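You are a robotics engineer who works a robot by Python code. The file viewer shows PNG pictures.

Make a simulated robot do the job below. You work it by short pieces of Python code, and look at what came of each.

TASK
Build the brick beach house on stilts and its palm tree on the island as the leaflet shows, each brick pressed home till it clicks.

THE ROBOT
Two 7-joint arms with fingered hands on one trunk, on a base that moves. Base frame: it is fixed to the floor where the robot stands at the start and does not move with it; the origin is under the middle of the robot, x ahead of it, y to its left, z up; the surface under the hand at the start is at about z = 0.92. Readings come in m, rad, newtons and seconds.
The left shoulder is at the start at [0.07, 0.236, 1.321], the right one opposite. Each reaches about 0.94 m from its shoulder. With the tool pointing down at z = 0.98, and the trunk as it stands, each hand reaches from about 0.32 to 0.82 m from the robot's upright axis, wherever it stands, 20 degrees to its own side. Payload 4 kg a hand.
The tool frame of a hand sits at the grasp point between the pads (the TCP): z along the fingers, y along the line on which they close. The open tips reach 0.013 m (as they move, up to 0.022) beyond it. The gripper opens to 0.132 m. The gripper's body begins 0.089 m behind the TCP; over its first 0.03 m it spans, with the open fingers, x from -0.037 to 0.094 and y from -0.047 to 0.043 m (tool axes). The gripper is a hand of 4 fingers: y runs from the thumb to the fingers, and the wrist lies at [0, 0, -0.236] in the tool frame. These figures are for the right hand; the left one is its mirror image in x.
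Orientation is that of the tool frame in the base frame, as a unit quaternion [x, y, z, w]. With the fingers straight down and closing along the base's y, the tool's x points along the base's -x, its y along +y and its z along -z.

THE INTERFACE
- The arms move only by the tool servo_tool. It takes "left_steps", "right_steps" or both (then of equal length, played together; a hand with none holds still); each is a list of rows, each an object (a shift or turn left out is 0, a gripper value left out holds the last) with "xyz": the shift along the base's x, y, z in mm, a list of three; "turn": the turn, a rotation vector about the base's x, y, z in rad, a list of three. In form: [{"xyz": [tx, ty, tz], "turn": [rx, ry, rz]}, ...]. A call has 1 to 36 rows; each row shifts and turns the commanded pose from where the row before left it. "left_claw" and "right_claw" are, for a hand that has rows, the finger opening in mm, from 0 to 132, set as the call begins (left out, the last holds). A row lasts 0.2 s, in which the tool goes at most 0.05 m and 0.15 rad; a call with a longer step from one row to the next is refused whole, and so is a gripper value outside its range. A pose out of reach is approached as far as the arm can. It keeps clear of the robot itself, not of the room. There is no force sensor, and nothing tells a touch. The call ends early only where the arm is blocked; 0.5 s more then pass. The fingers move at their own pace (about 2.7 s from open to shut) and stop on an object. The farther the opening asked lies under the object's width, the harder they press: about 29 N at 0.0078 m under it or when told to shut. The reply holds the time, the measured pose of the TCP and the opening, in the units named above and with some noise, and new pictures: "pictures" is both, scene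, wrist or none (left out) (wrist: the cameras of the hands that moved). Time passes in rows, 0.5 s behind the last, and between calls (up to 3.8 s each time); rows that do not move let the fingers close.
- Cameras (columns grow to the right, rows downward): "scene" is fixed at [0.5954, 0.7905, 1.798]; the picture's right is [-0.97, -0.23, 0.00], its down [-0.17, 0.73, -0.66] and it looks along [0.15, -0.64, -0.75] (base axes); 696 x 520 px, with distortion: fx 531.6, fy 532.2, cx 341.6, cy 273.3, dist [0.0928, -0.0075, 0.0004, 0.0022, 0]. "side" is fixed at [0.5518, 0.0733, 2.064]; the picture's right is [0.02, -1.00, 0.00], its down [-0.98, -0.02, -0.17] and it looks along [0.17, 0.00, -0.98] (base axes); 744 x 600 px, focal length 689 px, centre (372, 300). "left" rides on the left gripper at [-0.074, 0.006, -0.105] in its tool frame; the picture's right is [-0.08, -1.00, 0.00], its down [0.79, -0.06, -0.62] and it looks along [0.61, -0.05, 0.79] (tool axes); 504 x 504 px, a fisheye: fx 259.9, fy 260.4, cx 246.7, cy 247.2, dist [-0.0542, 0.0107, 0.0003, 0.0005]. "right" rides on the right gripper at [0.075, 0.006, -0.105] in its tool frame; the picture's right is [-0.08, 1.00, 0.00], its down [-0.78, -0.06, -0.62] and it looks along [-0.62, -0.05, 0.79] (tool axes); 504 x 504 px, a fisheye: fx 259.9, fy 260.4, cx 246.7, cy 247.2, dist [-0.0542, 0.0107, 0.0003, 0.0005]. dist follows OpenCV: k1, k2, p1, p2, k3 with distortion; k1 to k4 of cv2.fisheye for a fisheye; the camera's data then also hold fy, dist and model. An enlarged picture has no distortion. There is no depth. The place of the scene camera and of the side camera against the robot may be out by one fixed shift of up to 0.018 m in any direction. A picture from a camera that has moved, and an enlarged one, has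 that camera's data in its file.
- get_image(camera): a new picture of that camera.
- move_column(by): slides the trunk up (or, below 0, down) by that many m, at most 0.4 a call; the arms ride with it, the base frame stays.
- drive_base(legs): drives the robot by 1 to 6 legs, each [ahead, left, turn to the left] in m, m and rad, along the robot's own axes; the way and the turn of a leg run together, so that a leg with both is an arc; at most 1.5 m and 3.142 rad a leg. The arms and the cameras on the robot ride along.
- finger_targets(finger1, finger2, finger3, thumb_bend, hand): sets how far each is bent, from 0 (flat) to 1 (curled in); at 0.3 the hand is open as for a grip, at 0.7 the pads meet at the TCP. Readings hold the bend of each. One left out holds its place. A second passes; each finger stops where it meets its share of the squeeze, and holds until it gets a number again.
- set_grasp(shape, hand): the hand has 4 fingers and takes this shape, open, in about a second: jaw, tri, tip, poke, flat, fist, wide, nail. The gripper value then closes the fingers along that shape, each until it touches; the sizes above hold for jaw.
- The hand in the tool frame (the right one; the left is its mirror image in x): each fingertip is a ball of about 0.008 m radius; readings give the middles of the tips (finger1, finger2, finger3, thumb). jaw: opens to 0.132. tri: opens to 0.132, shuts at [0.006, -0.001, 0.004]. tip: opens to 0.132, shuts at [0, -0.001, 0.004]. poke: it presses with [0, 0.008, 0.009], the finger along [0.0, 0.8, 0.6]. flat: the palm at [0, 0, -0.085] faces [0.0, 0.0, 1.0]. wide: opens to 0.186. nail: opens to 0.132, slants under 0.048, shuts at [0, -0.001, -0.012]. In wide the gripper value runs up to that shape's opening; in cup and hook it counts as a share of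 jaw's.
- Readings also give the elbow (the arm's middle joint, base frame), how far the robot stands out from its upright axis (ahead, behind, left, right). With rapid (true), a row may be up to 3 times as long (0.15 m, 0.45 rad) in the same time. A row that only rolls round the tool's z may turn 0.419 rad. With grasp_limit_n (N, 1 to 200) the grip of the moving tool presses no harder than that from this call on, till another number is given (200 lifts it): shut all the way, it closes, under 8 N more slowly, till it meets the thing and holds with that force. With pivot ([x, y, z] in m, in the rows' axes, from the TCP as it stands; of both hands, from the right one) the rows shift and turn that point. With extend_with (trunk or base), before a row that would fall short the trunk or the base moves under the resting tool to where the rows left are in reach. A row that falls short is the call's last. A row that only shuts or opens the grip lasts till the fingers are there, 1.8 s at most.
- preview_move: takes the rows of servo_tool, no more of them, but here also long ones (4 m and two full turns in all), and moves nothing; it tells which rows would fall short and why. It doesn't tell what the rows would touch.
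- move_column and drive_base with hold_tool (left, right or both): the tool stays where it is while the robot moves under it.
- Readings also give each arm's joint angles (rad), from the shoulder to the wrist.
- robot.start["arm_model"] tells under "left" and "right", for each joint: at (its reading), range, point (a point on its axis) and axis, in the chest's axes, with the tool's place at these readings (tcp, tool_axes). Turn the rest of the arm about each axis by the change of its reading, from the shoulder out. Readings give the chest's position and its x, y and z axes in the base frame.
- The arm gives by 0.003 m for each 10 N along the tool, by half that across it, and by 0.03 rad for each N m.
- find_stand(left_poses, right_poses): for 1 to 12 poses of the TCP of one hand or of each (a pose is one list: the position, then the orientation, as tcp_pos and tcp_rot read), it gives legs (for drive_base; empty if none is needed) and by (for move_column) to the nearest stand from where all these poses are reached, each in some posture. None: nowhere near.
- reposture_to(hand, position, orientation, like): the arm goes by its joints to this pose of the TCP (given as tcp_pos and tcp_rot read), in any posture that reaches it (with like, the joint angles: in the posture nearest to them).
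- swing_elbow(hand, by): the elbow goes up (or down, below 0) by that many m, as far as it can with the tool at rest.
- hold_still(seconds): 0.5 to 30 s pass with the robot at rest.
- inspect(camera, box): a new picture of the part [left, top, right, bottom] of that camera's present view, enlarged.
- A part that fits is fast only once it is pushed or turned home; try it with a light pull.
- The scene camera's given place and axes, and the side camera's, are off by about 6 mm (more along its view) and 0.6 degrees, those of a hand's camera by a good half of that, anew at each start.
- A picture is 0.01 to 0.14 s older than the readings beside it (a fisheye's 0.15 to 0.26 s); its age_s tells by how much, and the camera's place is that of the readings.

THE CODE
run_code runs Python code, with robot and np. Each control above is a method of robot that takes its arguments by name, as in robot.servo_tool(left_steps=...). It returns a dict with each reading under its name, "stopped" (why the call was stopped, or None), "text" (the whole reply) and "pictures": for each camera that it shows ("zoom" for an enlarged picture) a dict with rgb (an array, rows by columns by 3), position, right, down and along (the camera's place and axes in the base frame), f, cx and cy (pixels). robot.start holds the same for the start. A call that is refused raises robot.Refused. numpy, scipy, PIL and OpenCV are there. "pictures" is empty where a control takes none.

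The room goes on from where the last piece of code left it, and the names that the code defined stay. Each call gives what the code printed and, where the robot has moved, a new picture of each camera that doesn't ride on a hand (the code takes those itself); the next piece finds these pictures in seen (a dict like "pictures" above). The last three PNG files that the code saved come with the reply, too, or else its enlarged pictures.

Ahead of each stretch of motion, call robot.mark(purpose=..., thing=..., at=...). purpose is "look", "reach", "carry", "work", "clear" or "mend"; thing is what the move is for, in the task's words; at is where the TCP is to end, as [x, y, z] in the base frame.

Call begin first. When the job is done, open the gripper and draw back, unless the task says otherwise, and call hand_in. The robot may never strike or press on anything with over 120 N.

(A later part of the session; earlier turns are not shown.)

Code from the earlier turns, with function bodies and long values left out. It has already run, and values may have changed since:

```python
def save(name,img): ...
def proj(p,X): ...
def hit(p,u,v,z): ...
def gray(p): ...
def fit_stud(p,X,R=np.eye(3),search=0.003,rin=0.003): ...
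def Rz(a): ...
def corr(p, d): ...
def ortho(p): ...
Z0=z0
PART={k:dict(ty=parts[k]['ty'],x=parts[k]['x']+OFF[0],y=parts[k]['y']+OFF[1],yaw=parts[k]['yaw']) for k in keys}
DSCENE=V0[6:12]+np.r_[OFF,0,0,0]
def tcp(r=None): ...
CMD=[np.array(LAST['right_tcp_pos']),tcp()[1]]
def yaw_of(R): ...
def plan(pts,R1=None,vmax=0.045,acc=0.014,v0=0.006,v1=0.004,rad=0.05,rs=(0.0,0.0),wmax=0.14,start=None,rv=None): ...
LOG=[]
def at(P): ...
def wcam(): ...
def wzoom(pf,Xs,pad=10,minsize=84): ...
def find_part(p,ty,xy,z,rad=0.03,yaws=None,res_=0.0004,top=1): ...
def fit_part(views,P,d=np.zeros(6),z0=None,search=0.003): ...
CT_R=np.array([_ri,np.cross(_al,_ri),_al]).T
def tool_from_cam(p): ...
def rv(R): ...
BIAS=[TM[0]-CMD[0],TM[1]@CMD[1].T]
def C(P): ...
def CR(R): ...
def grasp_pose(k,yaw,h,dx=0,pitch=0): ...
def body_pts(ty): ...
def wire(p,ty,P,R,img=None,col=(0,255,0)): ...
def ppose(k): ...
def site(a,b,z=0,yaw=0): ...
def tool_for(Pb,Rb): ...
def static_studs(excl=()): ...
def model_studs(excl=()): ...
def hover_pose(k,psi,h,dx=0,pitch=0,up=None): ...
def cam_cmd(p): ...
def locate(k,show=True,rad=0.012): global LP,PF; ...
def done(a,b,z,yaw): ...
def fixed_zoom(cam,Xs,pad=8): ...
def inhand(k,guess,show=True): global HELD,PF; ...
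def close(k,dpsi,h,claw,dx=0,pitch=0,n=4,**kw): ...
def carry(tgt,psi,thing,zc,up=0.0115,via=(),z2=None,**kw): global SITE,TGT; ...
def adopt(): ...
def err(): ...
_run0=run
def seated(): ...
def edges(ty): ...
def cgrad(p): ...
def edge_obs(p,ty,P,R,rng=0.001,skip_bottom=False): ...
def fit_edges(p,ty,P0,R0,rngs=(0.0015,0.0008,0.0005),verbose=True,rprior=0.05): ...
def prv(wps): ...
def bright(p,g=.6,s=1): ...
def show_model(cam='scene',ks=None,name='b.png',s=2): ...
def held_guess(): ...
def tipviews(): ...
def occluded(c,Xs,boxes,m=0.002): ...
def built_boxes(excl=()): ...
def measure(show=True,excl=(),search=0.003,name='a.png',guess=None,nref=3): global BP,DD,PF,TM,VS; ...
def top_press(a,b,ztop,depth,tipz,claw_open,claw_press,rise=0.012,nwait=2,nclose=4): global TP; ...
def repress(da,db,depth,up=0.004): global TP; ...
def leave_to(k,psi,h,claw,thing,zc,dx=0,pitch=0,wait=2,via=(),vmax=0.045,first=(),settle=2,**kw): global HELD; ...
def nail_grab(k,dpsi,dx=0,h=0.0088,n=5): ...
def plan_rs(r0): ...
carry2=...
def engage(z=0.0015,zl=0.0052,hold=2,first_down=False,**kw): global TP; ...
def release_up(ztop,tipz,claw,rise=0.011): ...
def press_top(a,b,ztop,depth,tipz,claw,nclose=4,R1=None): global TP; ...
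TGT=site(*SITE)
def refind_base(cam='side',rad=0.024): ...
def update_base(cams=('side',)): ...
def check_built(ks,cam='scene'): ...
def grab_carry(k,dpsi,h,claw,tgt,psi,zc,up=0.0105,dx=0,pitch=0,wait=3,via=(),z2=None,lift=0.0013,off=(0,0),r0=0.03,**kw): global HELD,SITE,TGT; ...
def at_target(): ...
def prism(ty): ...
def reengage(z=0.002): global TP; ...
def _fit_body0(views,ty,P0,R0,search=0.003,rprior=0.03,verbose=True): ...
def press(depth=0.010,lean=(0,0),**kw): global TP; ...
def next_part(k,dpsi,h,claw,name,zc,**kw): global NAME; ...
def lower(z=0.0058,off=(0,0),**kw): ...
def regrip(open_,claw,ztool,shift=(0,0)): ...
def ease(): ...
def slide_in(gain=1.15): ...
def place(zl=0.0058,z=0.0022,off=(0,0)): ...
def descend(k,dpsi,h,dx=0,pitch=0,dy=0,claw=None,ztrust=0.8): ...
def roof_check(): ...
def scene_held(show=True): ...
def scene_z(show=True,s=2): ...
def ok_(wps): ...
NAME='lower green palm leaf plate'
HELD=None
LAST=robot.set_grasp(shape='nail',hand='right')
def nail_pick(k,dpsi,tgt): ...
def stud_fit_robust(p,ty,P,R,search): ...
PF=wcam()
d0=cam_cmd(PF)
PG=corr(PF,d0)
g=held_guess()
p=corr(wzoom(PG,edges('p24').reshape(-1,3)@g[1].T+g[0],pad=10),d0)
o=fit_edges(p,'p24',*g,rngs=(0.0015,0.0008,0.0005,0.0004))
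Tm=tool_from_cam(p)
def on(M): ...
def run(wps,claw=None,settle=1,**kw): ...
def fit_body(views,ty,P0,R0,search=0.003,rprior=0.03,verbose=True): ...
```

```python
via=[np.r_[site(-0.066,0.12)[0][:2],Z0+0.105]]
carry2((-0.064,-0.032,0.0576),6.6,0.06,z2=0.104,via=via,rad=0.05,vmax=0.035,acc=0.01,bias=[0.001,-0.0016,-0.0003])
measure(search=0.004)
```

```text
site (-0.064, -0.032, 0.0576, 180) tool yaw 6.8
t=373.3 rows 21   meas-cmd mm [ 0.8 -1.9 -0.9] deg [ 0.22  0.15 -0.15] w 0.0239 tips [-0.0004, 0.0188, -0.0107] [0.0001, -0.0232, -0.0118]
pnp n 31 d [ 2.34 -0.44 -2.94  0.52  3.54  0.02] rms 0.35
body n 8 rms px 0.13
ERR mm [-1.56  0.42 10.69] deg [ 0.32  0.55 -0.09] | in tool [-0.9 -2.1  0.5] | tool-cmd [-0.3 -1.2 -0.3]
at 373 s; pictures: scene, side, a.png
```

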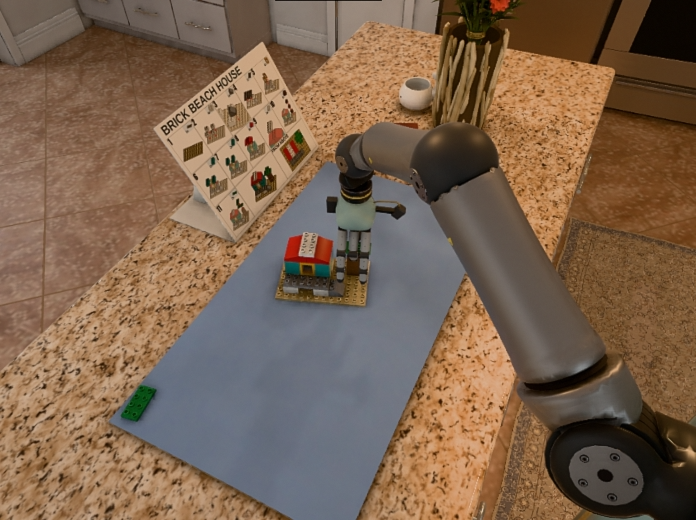

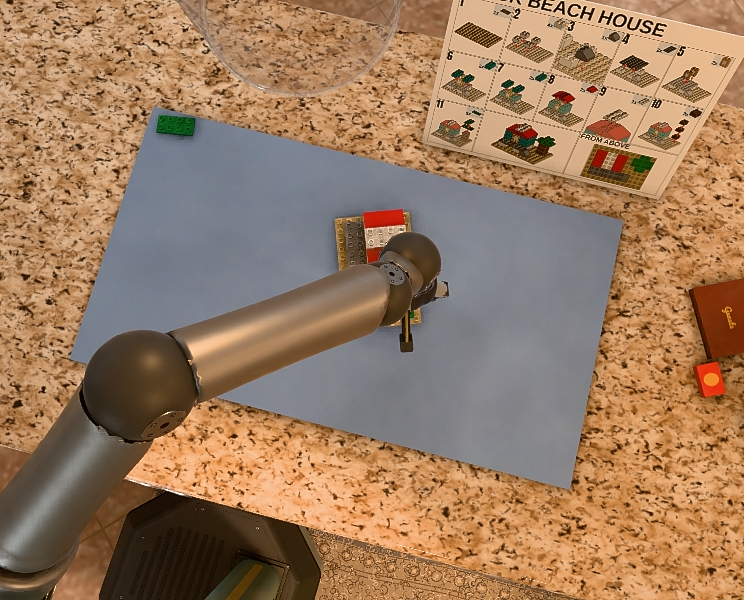

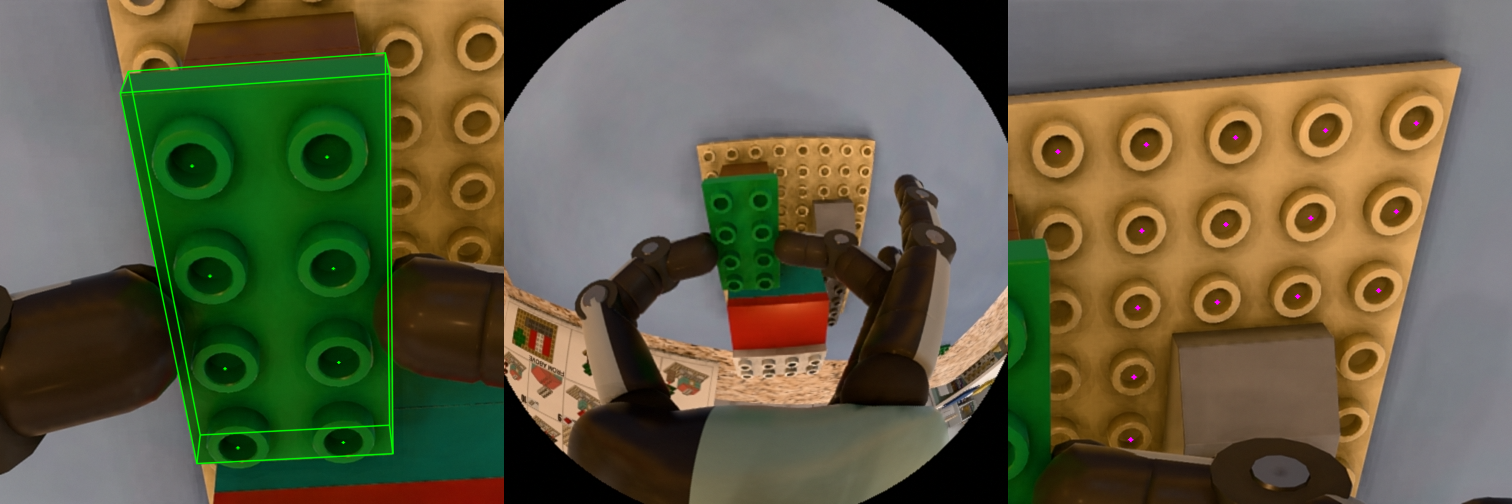

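```python
LSET=np.array([0.0011,-0.0014,-0.0001])
ok=place(off=(0,-0.0001));print(ok)
```

```text
t=374.2 rows 4   meas-cmd mm [-0.1 -1.1  0.9] deg [ 0.19 -0.21 -0.24] w 0.0239 tips [-0.0004, 0.0188, -0.0107] [0.0001, -0.0232, -0.0118]
pnp n 30 d [ 1.88 -0.18 -1.86 -2.25  2.38  0.24] rms 0.27
body n 8 rms px 0.14
ERR mm [-0.3   0.22  6.7 ] deg [-0.17 -0.52 -0.07] | in tool [-0.9 -2.1  0.5] | tool-cmd [-0.1 -1.1  0.7]
t=375.3 rows 5   meas-cmd mm [-0.5 -1.2  1. ] deg [ 0.38 -0.04 -0.31] w 0.024 tips [-0.0004, 0.0188, -0.0107] [0.0001, -0.0232, -0.0118]
pnp n 27 d [ 2.28  0.78 -1.02  0.17  4.28 -0.26] rms 0.3
body n 8 rms px 0.14
ERR mm [-0.19 -0.    3.53] deg [-0.17 -0.06 -0.05] | in tool [-1.  -2.1  0.4] | tool-cmd [-0.3 -1.1  2. ]
True
at 375 s; pictures: scene, side, a.png
```

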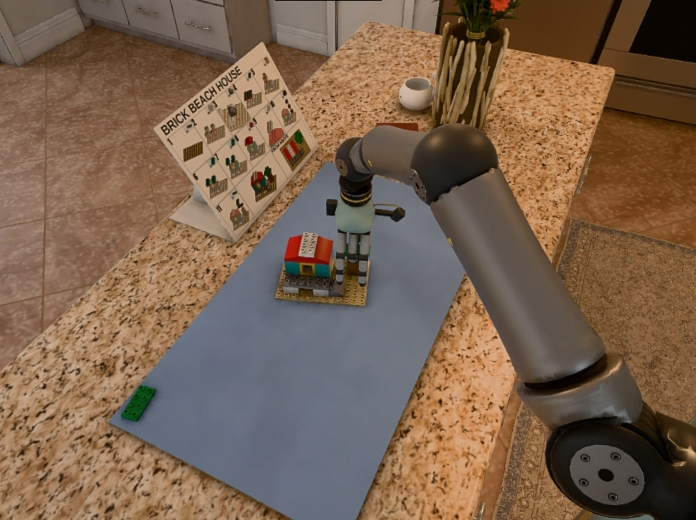

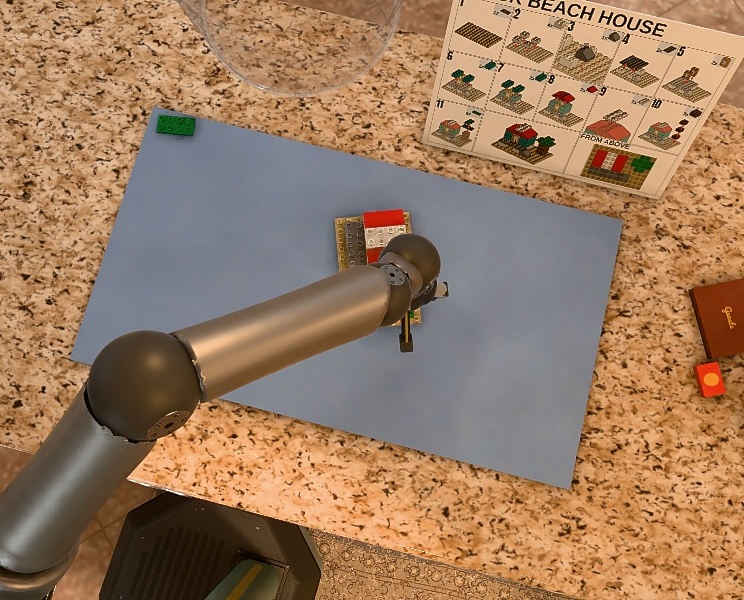

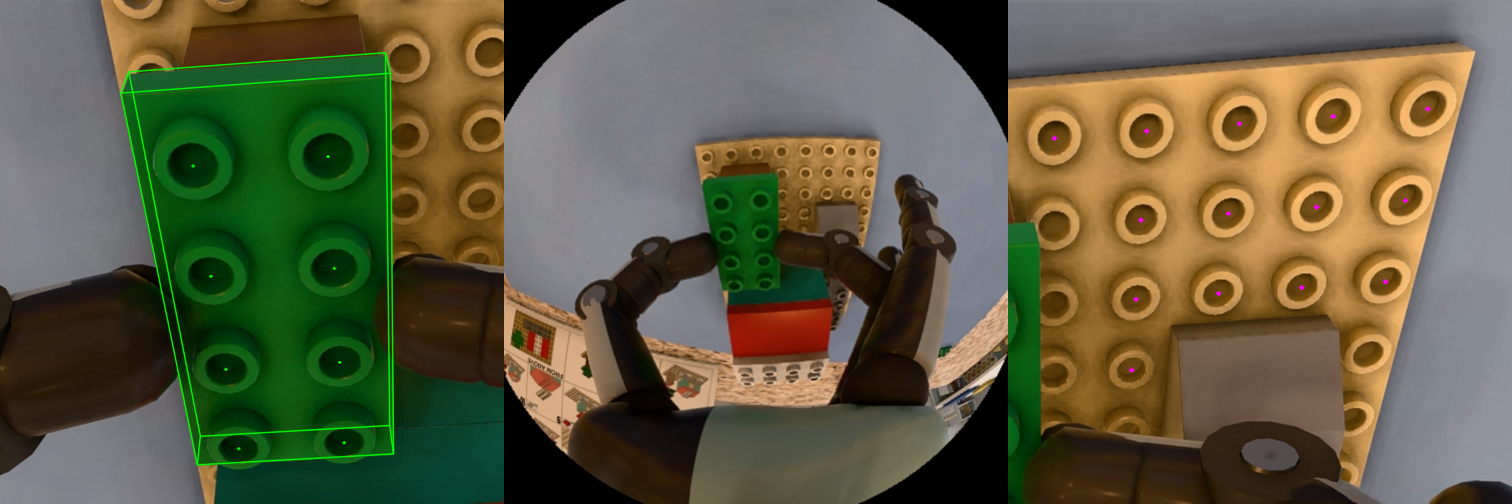

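```python
adopt();BIAS[0][2]=0.0005;T,TR=tool_for(*TGT);TP=(C(T),CR(TR))
robot.mark(purpose='work',thing=NAME,at=at(C(T)))
run([(TP[0]+[0,0,z],TP[1]) for z in (0.0,-0.003,-0.006,-0.0085)],grasp_limit_n=10,claw=0,settle=2)
measure(guess=(TGT[0]+[0,0,0.001],TGT[1]),search=0.003);print(LAST['right_fingertips'])
```

```text
t=376.6 rows 6   meas-cmd mm [-0.  -1.7  7.4] deg [ 0.01 -0.36 -0.48] w 0.0258 tips [-0.0005, 0.0197, -0.0121] [-0.0004, -0.0229, -0.0123]
pnp n 26 d [ 1.64  1.09 -1.91 -1.11  1.81 -0.04] rms 0.26
body n 8 rms px 0.13
ERR mm [-0.23 -0.03  0.13] deg [-0.01 -0.17 -0.07] | in tool [-0.9 -1.6 -0.8] | tool-cmd [-0.4 -1.7  7.8]
[[0.0235, 0.0781, 0.0036], [-0.0005, 0.0197, -0.0121], [-0.0232, 0.0782, 0.002], [-0.0004, -0.0229, -0.0123]]
at 377 s; pictures: scene, side, a.png
```

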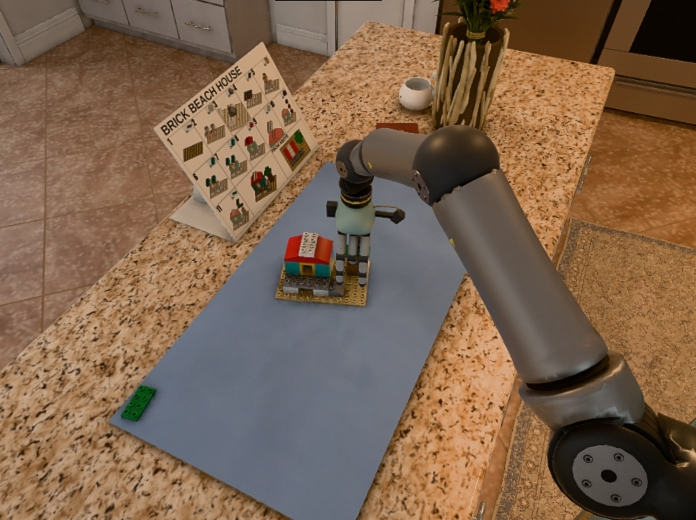

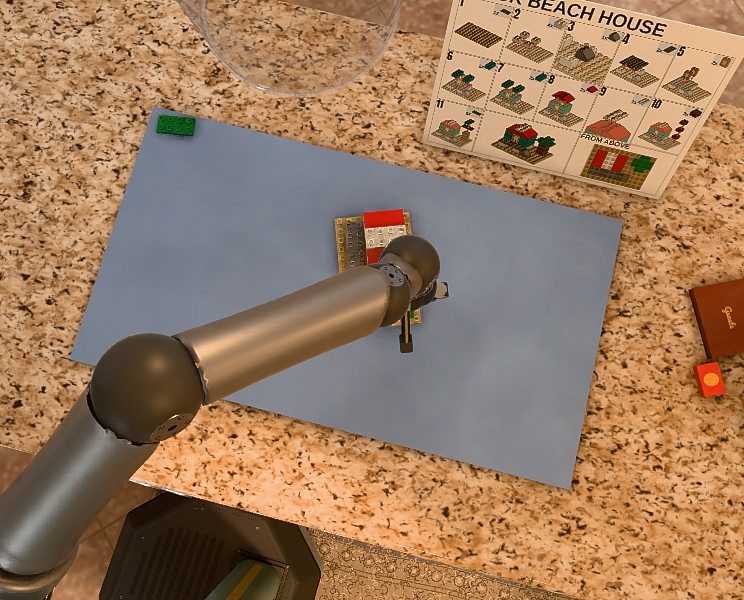

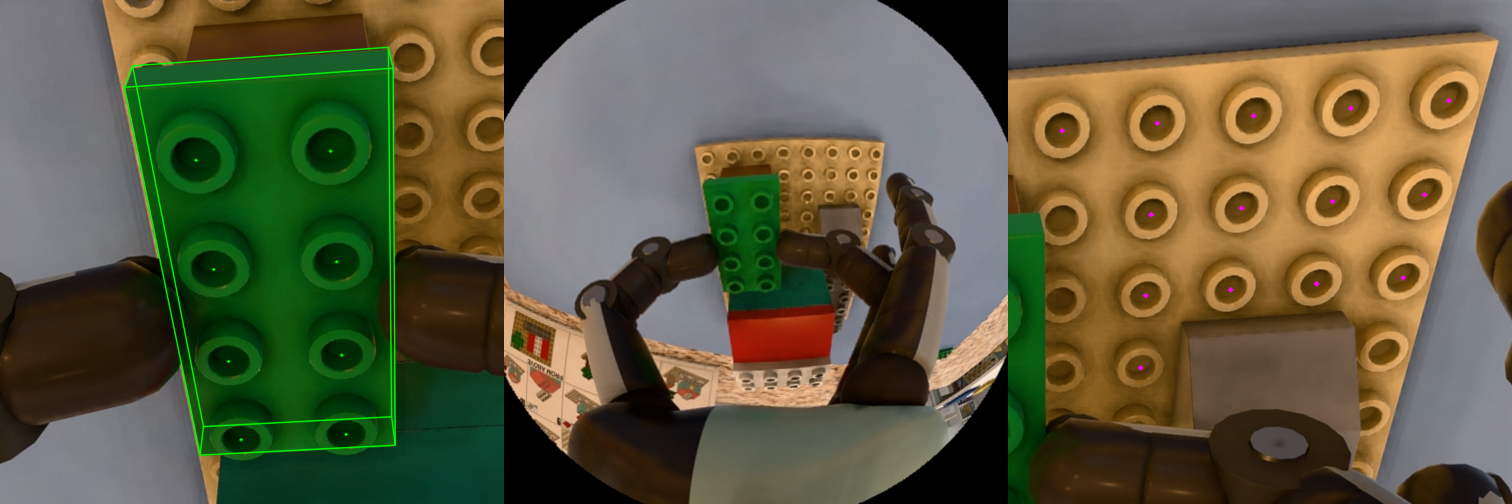

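```python
psi=PART['G1']['yaw']+np.pi;G,GR=grasp_pose('G1',psi,0.0068);Gc=G-np.array([0.002,-0.0025,-0.0004])
t=ok_([(CMD[0]+[0,0,0.08],CMD[1]),(Gc+[0,0,0.075],GR),(Gc+[0,0,0.03],GR),(Gc+[0.002,0,-0.002],GR)]);print(t)
if t=='OK':
    ease();done(*SITE)
    NAME='upper green palm leaf plate';BIAS[0]=np.array([0.002,-0.0025,-0.0004]);BIAS[1]=np.eye(3);HELD=None
    robot.mark(purpose='reach',thing=NAME,at=at(C(G)))
    P0=CMD[0].copy();Hv=C(G)+[0,0,0.03]
    run([(P0+[0,0,0.0003],CMD[1])]*2+plan([np.r_[P0[:2],Z0+0.135],np.r_[Hv[:2]*0.5+P0[:2]*0.5,Z0+0.135],np.r_[Hv[:2],Z0+0.075],Hv],CR(GR),rs=(0.06,0.03),rad=0.035,v1=0.003),claw=42,settle=2,grasp_limit_n=200)
    locate('G1');update_base(('side','scene'));qs=check_built(['G2'])
```

```text
OK
t=377.4 rows 2   meas-cmd mm [-0.3 -0.5  1.4] deg [ 0.34 -0.11 -0.37] w 0.0229 tips [-0.0004, 0.019, -0.011] [0.0001, -0.0228, -0.0116]
t=383.4 rows 22   meas-cmd mm [-0.  -2.2  0.3] deg [-0.23  0.41 -0.4 ] w 0.0405 tips [0.0008, 0.0287, -0.0103] [-0.0001, -0.0309, -0.0123]
body n 8 rms px 0.09
G1 score 0.3 seen-map mm [-0.2  2.   0.2] yaw 0.04
base n 122 moved mm [-0.02  0.03] deg -0.02 rms 0.19
G2 n 8 dz min/max 0.0 0.17 mean [-0.14  0.05  0.07]
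at 383 s; pictures: scene, side, a.png
```

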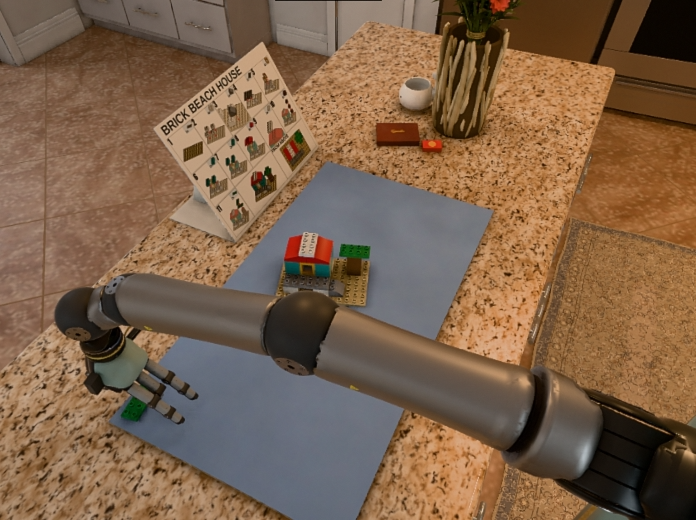

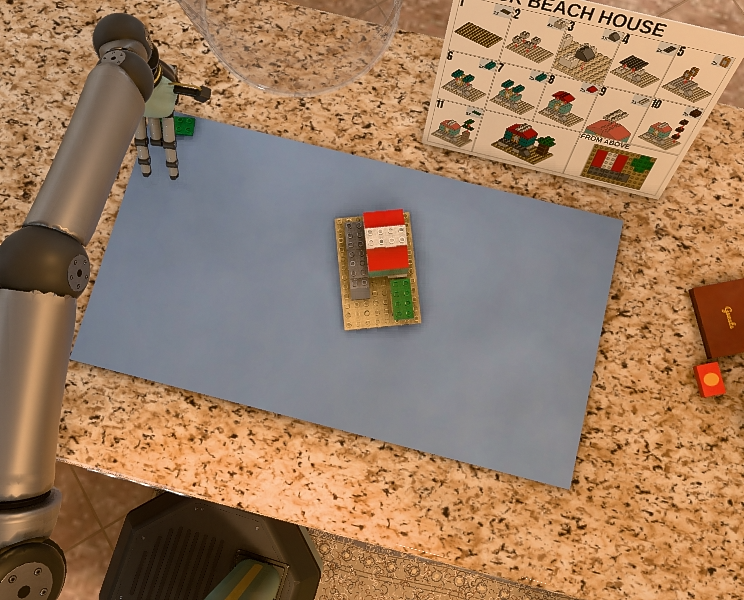

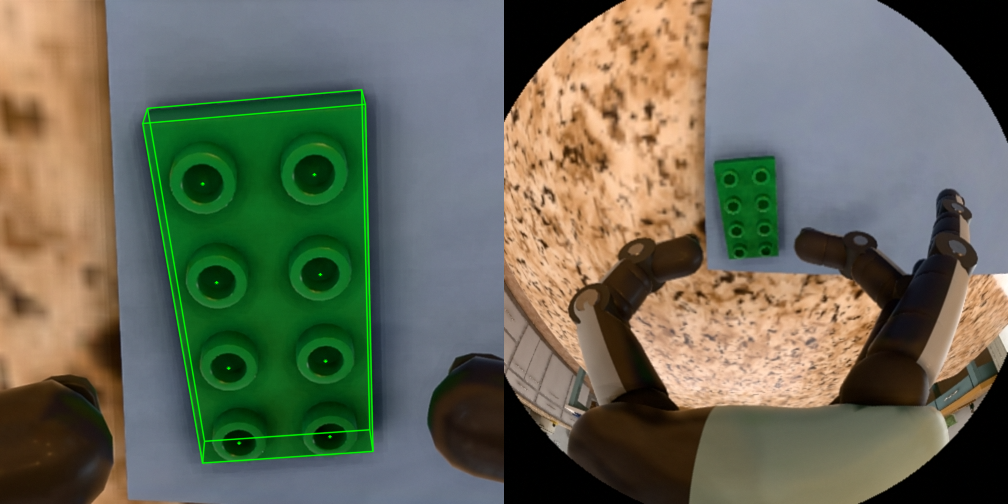

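```python
def nail_pick(k,dpsi,tgt,h=0.0074,claw=None):
    ok=descend(k,dpsi,h,claw=claw);print(ok,BIAS[0],(CMD[0][2]-Z0)*1000)
    if not ok: return False
    G,GR=grasp_pose(k,PART[k]['yaw']+dpsi,h);d=C(G)-CMD[0]
    if np.hypot(d[0],d[1])>0.0018 or abs(d[2])>0.0012: return False
    run([(CMD[0]+[0,0,0.0002],CMD[1])]*5,claw=0,grasp_limit_n=5,settle=0)
    inhand(k,ppose(k));print(LAST['right_fingertips'])
    if not 0.018<LAST['right_grip_width']<0.028: return False
    robot.mark(purpose='carry',thing=NAME,at=at(site(*tgt)[0]))
    P0=CMD[0].copy();run([(P0+[0,0,z],CMD[1]) for z in(0.003,0.009,0.016)],settle=1)
    inhand(k,held_guess());return True
print(nail_pick('G1',np.pi,(-0.064,-0.032,0.064),claw=37.4))
```

```text
t=384.6 rows 6   meas-cmd mm [ 2.1 -0.3 -0.1] deg [ 0.07  0.38 -0.13] w 0.0378 tips [0.0, 0.0266, -0.0112] [-0.0004, -0.0295, -0.0131]
body n 8 rms px 0.12
G1 score 0.3 seen-map mm [-0.6 -1.1  0.6] yaw -0.02
left to go [-0.6 -1.1  0.5]
True [ 0.0027 -0.0034 -0.0008] -0.2804718940108142
t=386.8 rows 5   meas-cmd mm [ 0.  -0.1  2.2] deg [ 0.01  0.95 -0.29] w 0.0234 tips [0.0001, 0.0189, -0.0112] [-0.0001, -0.0243, -0.0119]
body n 8 rms px 0.18
in tool [ 1.2 -2.5  1. ] moved [ 2.2 -0.3 -2. ] [ 0.7  0.2 -0.3]
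[[0.0234, 0.0911, -0.0045], [0.0001, 0.0189, -0.0112], [-0.0226, 0.0927, -0.0039], [-0.0001, -0.0243, -0.0119]]
t=388.6 rows 4   meas-cmd mm [ 0.5 -1.6 -0.2] deg [ 0.16  0.45 -0.13] w 0.0228 tips [0.0001, 0.0189, -0.0112] [0.0001, -0.0232, -0.0118]
body n 8 rms px 0.23
in tool [ 1.1 -2.   2.2] moved [-0.6  0.2 -1.2] [0.8 2.1 0.1]
True
at 389 s; pictures: scene, side, a.png, g.png
```

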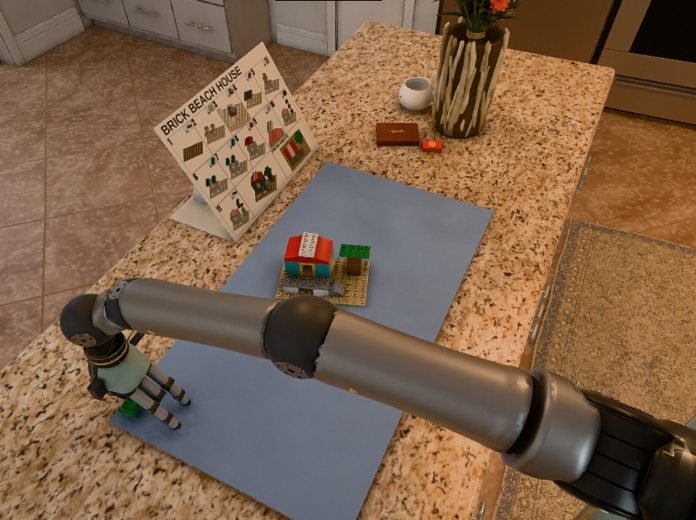

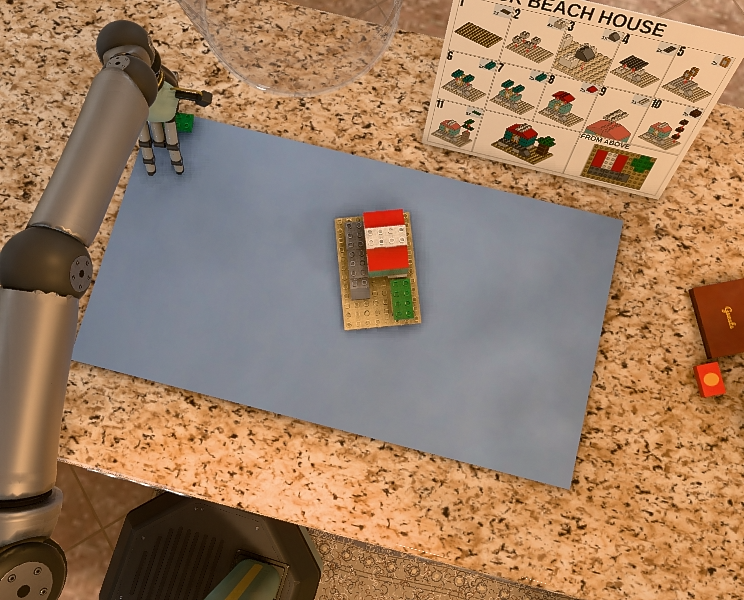

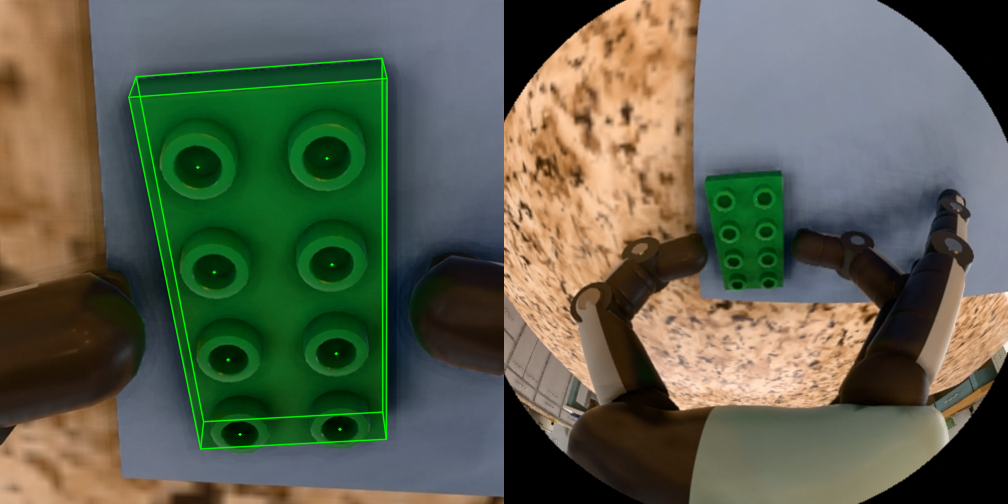

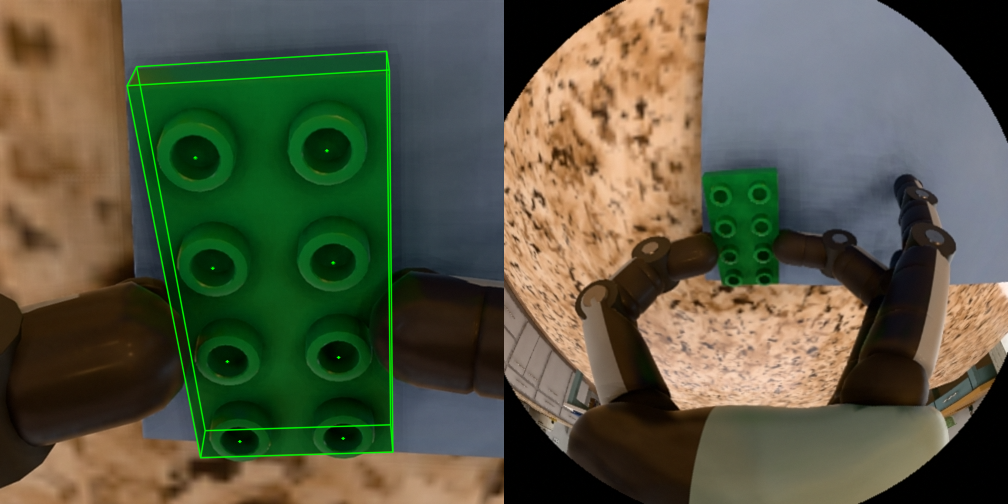

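```python
print(rv(HELD['R']@np.diag([1,-1,-1]).T),HELD['R'].round(3))
LAST=robot.hold_still(seconds=1.0)
inhand('G1',held_guess());print(LAST['right_fingertips'],HELD['R'].round(3))
save('b.png',np.hstack(tipviews()))
```

```text
[-1.7391 -1.1797  0.3007] [[ 1.     0.005  0.021]
 [ 0.006 -1.    -0.03 ]
 [ 0.021  0.03  -0.999]]
body n 8 rms px 0.22
in tool [ 1.1 -1.9  2.1] moved [-0.  -0.   0.1] [-0.   0.1 -0. ]
[[0.0229, 0.0828, 0.0019], [0.0001, 0.0189, -0.0112], [-0.0233, 0.0906, -0.0023], [0.0001, -0.0232, -0.0118]] [[ 1.     0.005  0.021]
 [ 0.005 -1.    -0.031]
 [ 0.021  0.031 -0.999]]
at 390 s; pictures: scene, side, g.png, b.png
```

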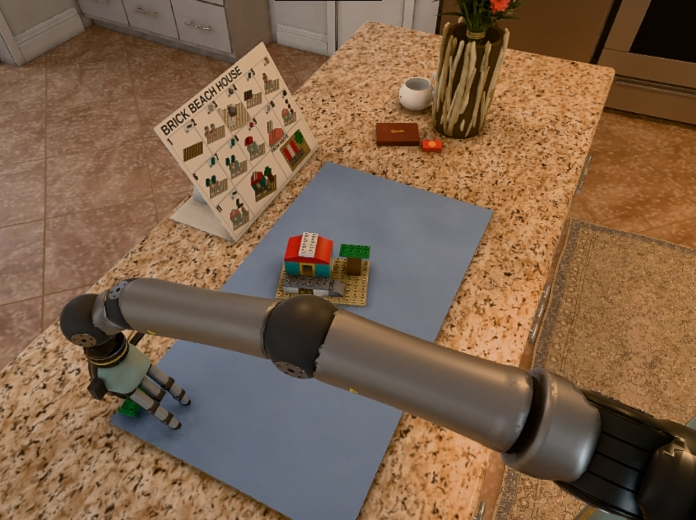

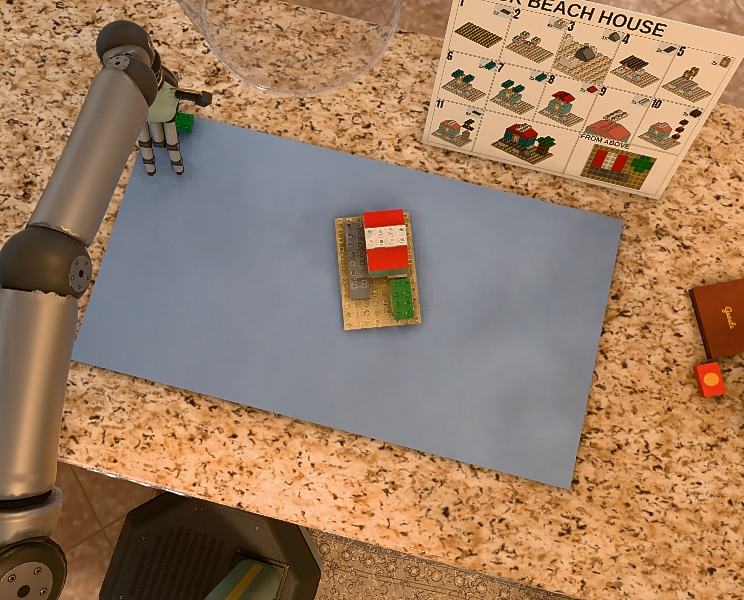

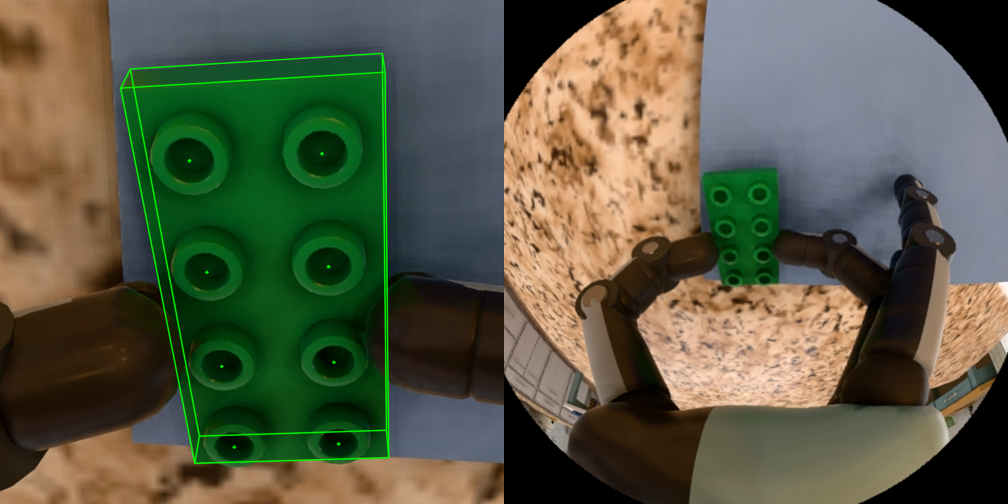

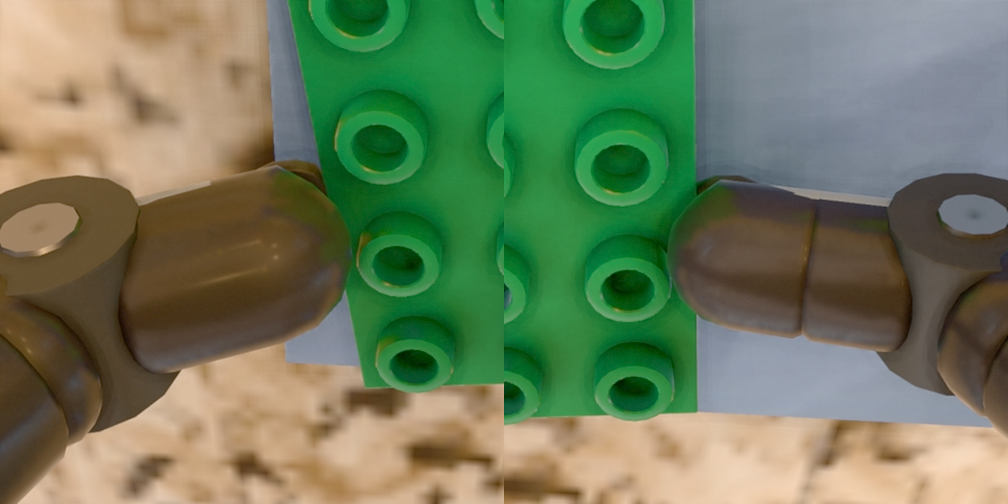

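```python
Pt,Rt=tcp();pz=wzoom(PF,Pt+Rt@np.array([0,-0.045,-0.018]),minsize=110)
Tm=tool_from_cam(pz);save('b.png',bright(pz,.6,2)['rgb']);PZ=pz
psi_=96.6;Rb=site(-0.064,-0.032,0.064,90)[1];T,TR=tool_for(site(-0.064,-0.032,0.064)[0],Rb);print(np.degrees(yaw_of(TR)))
for y in (90,270):
    T,TR=tool_for(*site(-0.064,-0.032,0.064,y))
    if abs(np.degrees(yaw_of(TR))-96.6)<5: break
print(y,ok_([(np.r_[site(-0.1,0.12)[0][:2],Z0+0.11],TR),(T+[0,0,0.04],TR),(T,TR),(T-[0,0,0.012],TR)]))
```

```text
-83.12462694969041
270 OK
at 390 s; pictures: scene, side, b.png
```

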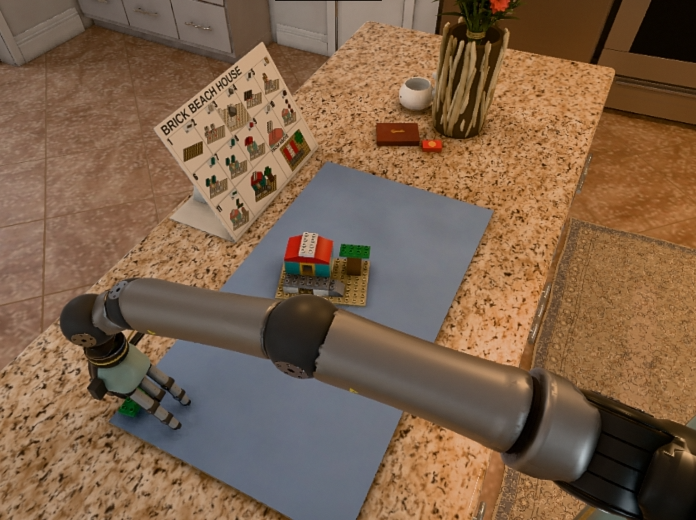

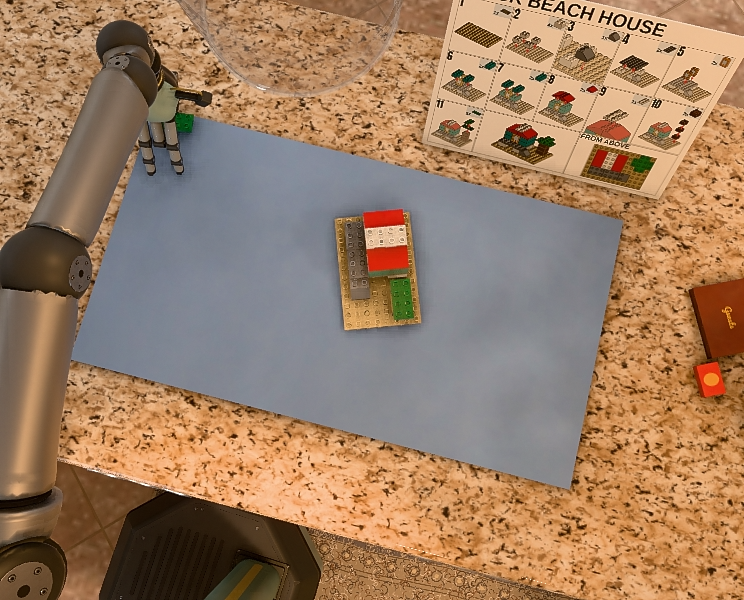

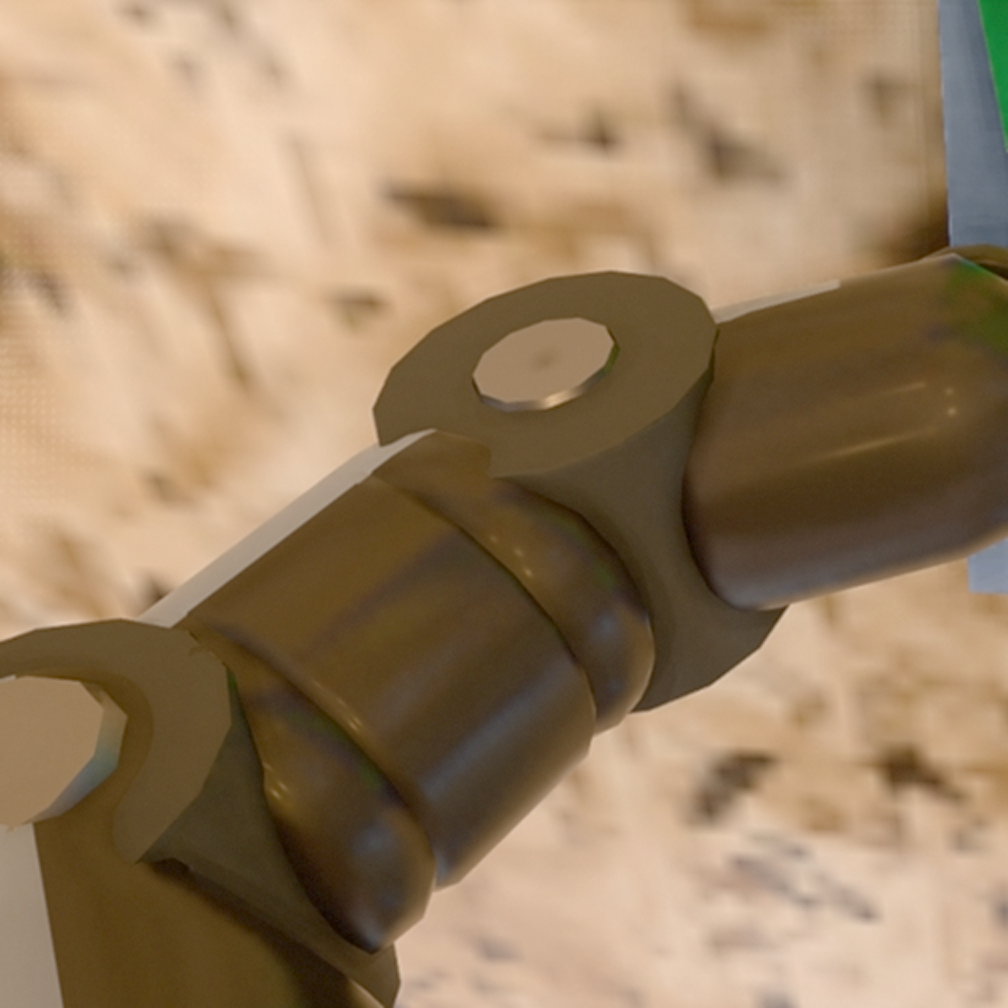

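```python
Tm=tool_from_cam(PZ)
def tp(u,v,x):
    o=Tm[1].T@(PZ['position']-Tm[0]);d=Tm[1].T@(PZ['along']+PZ['right']*(u/2-PZ['cx'])/PZ['f']+PZ['down']*(v/2-PZ['cy'])/PZ['f']);return o+d*(x-o[0])/d[0]
for x in (0.009,0.010,0.011):
    pts_=np.array([tp(u,v,x) for u,v in [(374,410),(392,368),(440,325),(520,283),(610,270),(680,285),(714,320),(705,378),(610,452)]])
    Rs=Rz(PART['base']['yaw']);Wd=(pts_@TR.T+T-site(0,0,0)[0])@Rs
    gap=(Wd[:,2]-(0.0715+np.maximum(Wd[:,0]+0.016,0)*0.365))
    print(x,'centre',(tp(544,362,x+.0005)*1000).round(1),'\n a',(Wd[:,0]*1000).round(1),'\n z',(Wd[:,2]*1000).round(1),'\n gap',(gap*1000).round(1))
print((tp(790,606,-0.01)*1000).round(1),(tp(705,378,0.01)*1000).round(1))
```

```text
0.009 centre [  9.5 -43.5 -18.7] 
 a [-14.1 -13.5 -14.7 -18.2 -23.6 -28.6 -31.9 -32.9 -29.4] 
 z [89.4 85.5 81.5 77.4 76.5 78.5 82.2 87.7 93.9] 
 gap [17.2 13.1  9.5  5.9  5.   7.  10.7 16.2 22.4]
0.01 centre [ 10.5 -42.7 -20. ] 
 a [-15.  -14.4 -15.7 -19.1 -24.4 -29.4 -32.5 -33.6 -30.2] 
 z [90.7 86.9 82.9 78.9 78.  79.9 83.6 89.1 95.1] 
 gap [18.8 14.8 11.2  7.4  6.5  8.4 12.1 17.6 23.6]
0.011 centre [ 11.5 -41.9 -21.3] 
 a [-16.  -15.4 -16.6 -20.  -25.2 -30.1 -33.2 -34.3 -30.9] 
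 z [91.9 88.2 84.3 80.4 79.4 81.3 85.  90.4 96.3] 
 gap [20.4 16.5 12.8  8.9  7.9  9.8 13.5 18.9 24.8]
[-10.  -33.7 -19.9] [ 10.  -33.1 -21.8]
at 390 s; pictures: none, as the robot has not moved
```

```python
via=[np.r_[site(-0.068,0.11)[0][:2],Z0+0.118]]
carry2((-0.064,-0.032,0.064),96.6,0.06,z2=0.115,via=via,rad=0.045,vmax=0.033,acc=0.008,bias=[0.0002,-0.0012,0.0002])
measure(search=0.004)
```

```text
site (-0.064, -0.032, 0.064, 270) tool yaw 96.9
t=395.6 rows 25   meas-cmd mm [ 2.8 -1.9  0.9] deg [-0.13  0.46 -0.54] w 0.0001 tips [-0.0004, 0.0038, -0.01] [0.0004, -0.009, -0.0133]
pnp n 14 d [-1.63  0.12 -1.19  1.72 -0.89 -0.07] rms 0.22
at 396 s; pictures: scene, side, a.png
```

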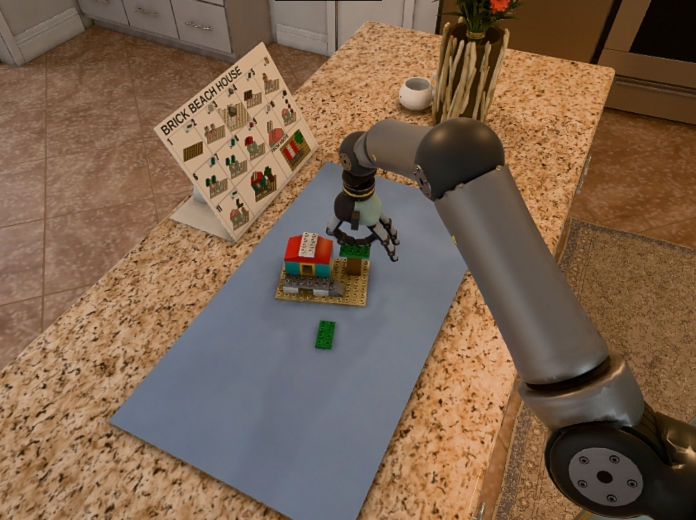

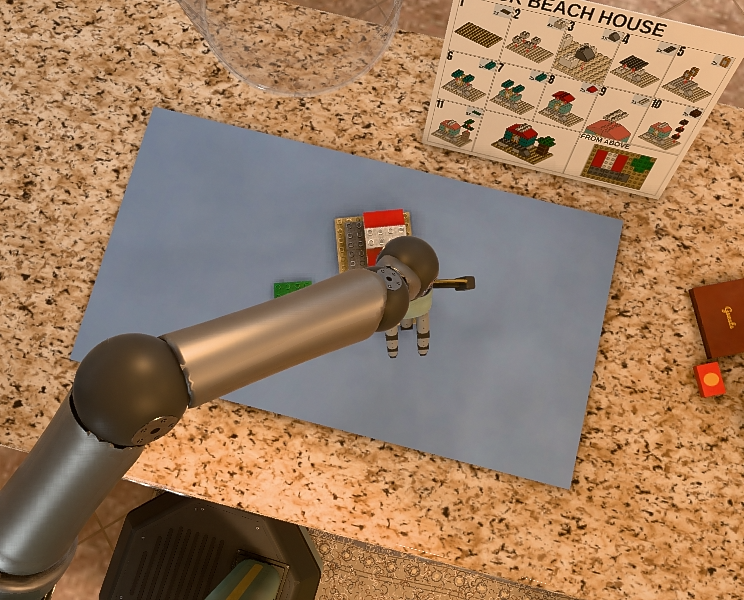

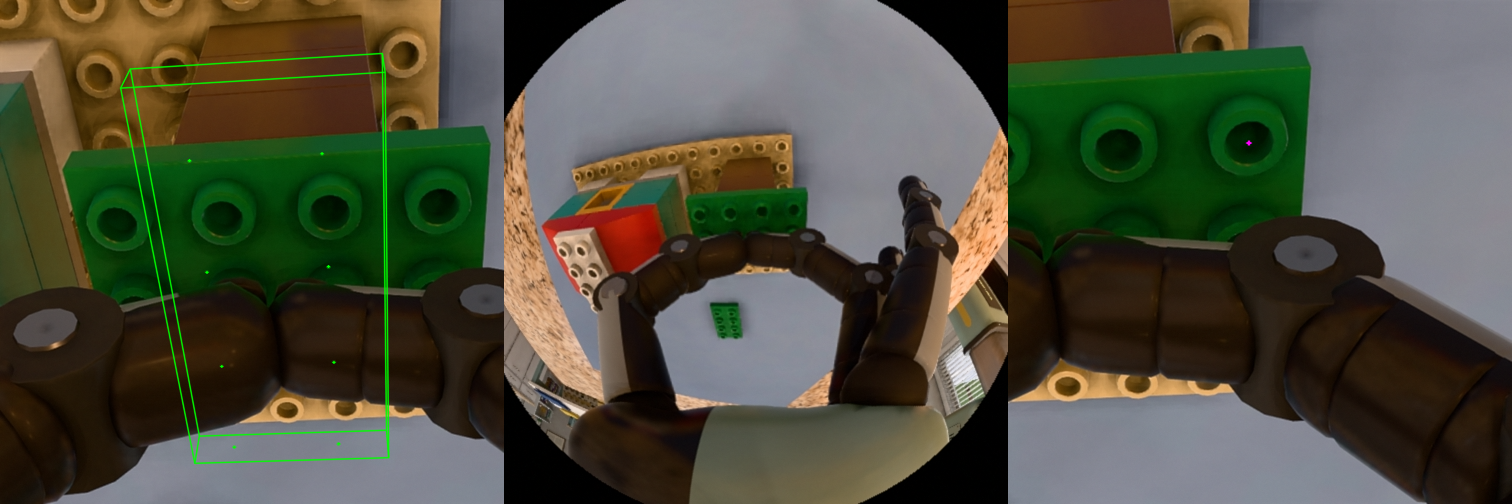

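```python
base=corr(ortho(dict(robot.start['pictures']['scene'])),DSCENE)
X=hit(base,325,334,Z0+0.011);print(X)
p=fixed_zoom('scene',[X+[0.04,0.04,0],X-[0.04,0.04,0]])
f=find_part(p,'p24',X[:2],Z0+0.0109,rad=0.012,yaws=np.radians(np.arange(70,115,2)));print(f)
PART['G1'].update(x=f['x'],y=f['y'],yaw=f['yaw'])
P_=fit_part([p],PART['G1']);print(P_);PART['G1'].update(x=P_['x'],y=P_['y'],yaw=P_['yaw'])
print(np.degrees(P_['yaw']),Rz(PART['base']['yaw']).T@(ppose('G1')[0]-site(0,0,0)[0]))
save('b.png',wire(bright(p,.7,1),'p24',*ppose('G1')))
```

```text
[0.7536 0.212  0.9399]
{'ty': 'p24', 'x': np.float64(0.7540352982396714), 'y': np.float64(0.2080335047874791), 'yaw': np.float64(1.6406094968746698), 'score': 0.30000004172325134}
{'ty': 'p24', 'x': np.float64(0.7539674917408175), 'y': np.float64(0.20808821307342937), 'yaw': np.float64(1.6585394573566419), 'n': 8, 'rms': 0.031634422700743035}
95.02731106245335 [-0.0223  0.1434 -0.0064]
at 396 s; pictures: b.png
```

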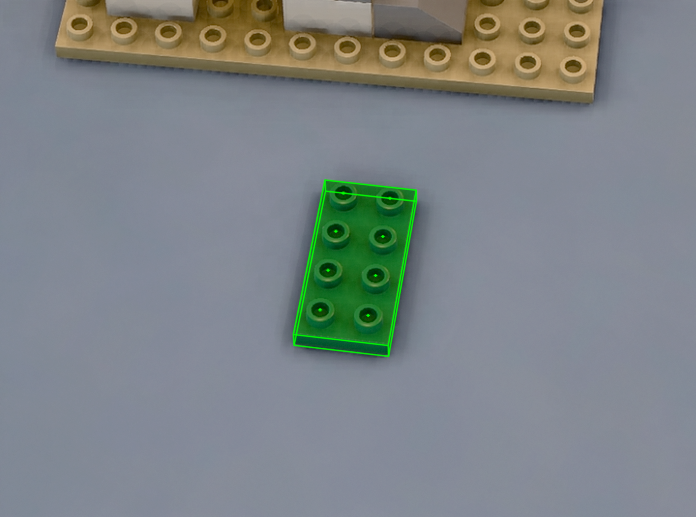

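```python
HELD=None;BIAS[0]=np.array([0.0018,-0.0015,0.0]);BIAS[1]=np.eye(3)
G,GR=grasp_pose('G1',PART['G1']['yaw'],0.0062);Hv=C(G)+[0,0,0.03];P0=CMD[0].copy()
robot.mark(purpose='mend',thing=NAME,at=at(C(G)))
run(plan([np.r_[P0[:2],Z0+0.122],np.r_[Hv[:2],Z0+0.115],Hv],CR(GR),rs=(0.02,0.03),rad=0.035,v1=0.003),claw=42,settle=2,grasp_limit_n=200)
locate('G1');print(BIAS[0])
```

```text
t=398.1 rows 12   meas-cmd mm [ 1.7 -0.1  1.3] deg [0.06 0.41 0.  ] w 0.0412 tips [0.0004, 0.0283, -0.011] [-0.0001, -0.0304, -0.0116]
body n 8 rms px 0.07
G1 score 0.3 seen-map mm [-0.4 -0.  -0.1] yaw -0.04
[ 0.0022 -0.0015  0.0001]
at 398 s; pictures: scene, side, a.png
```

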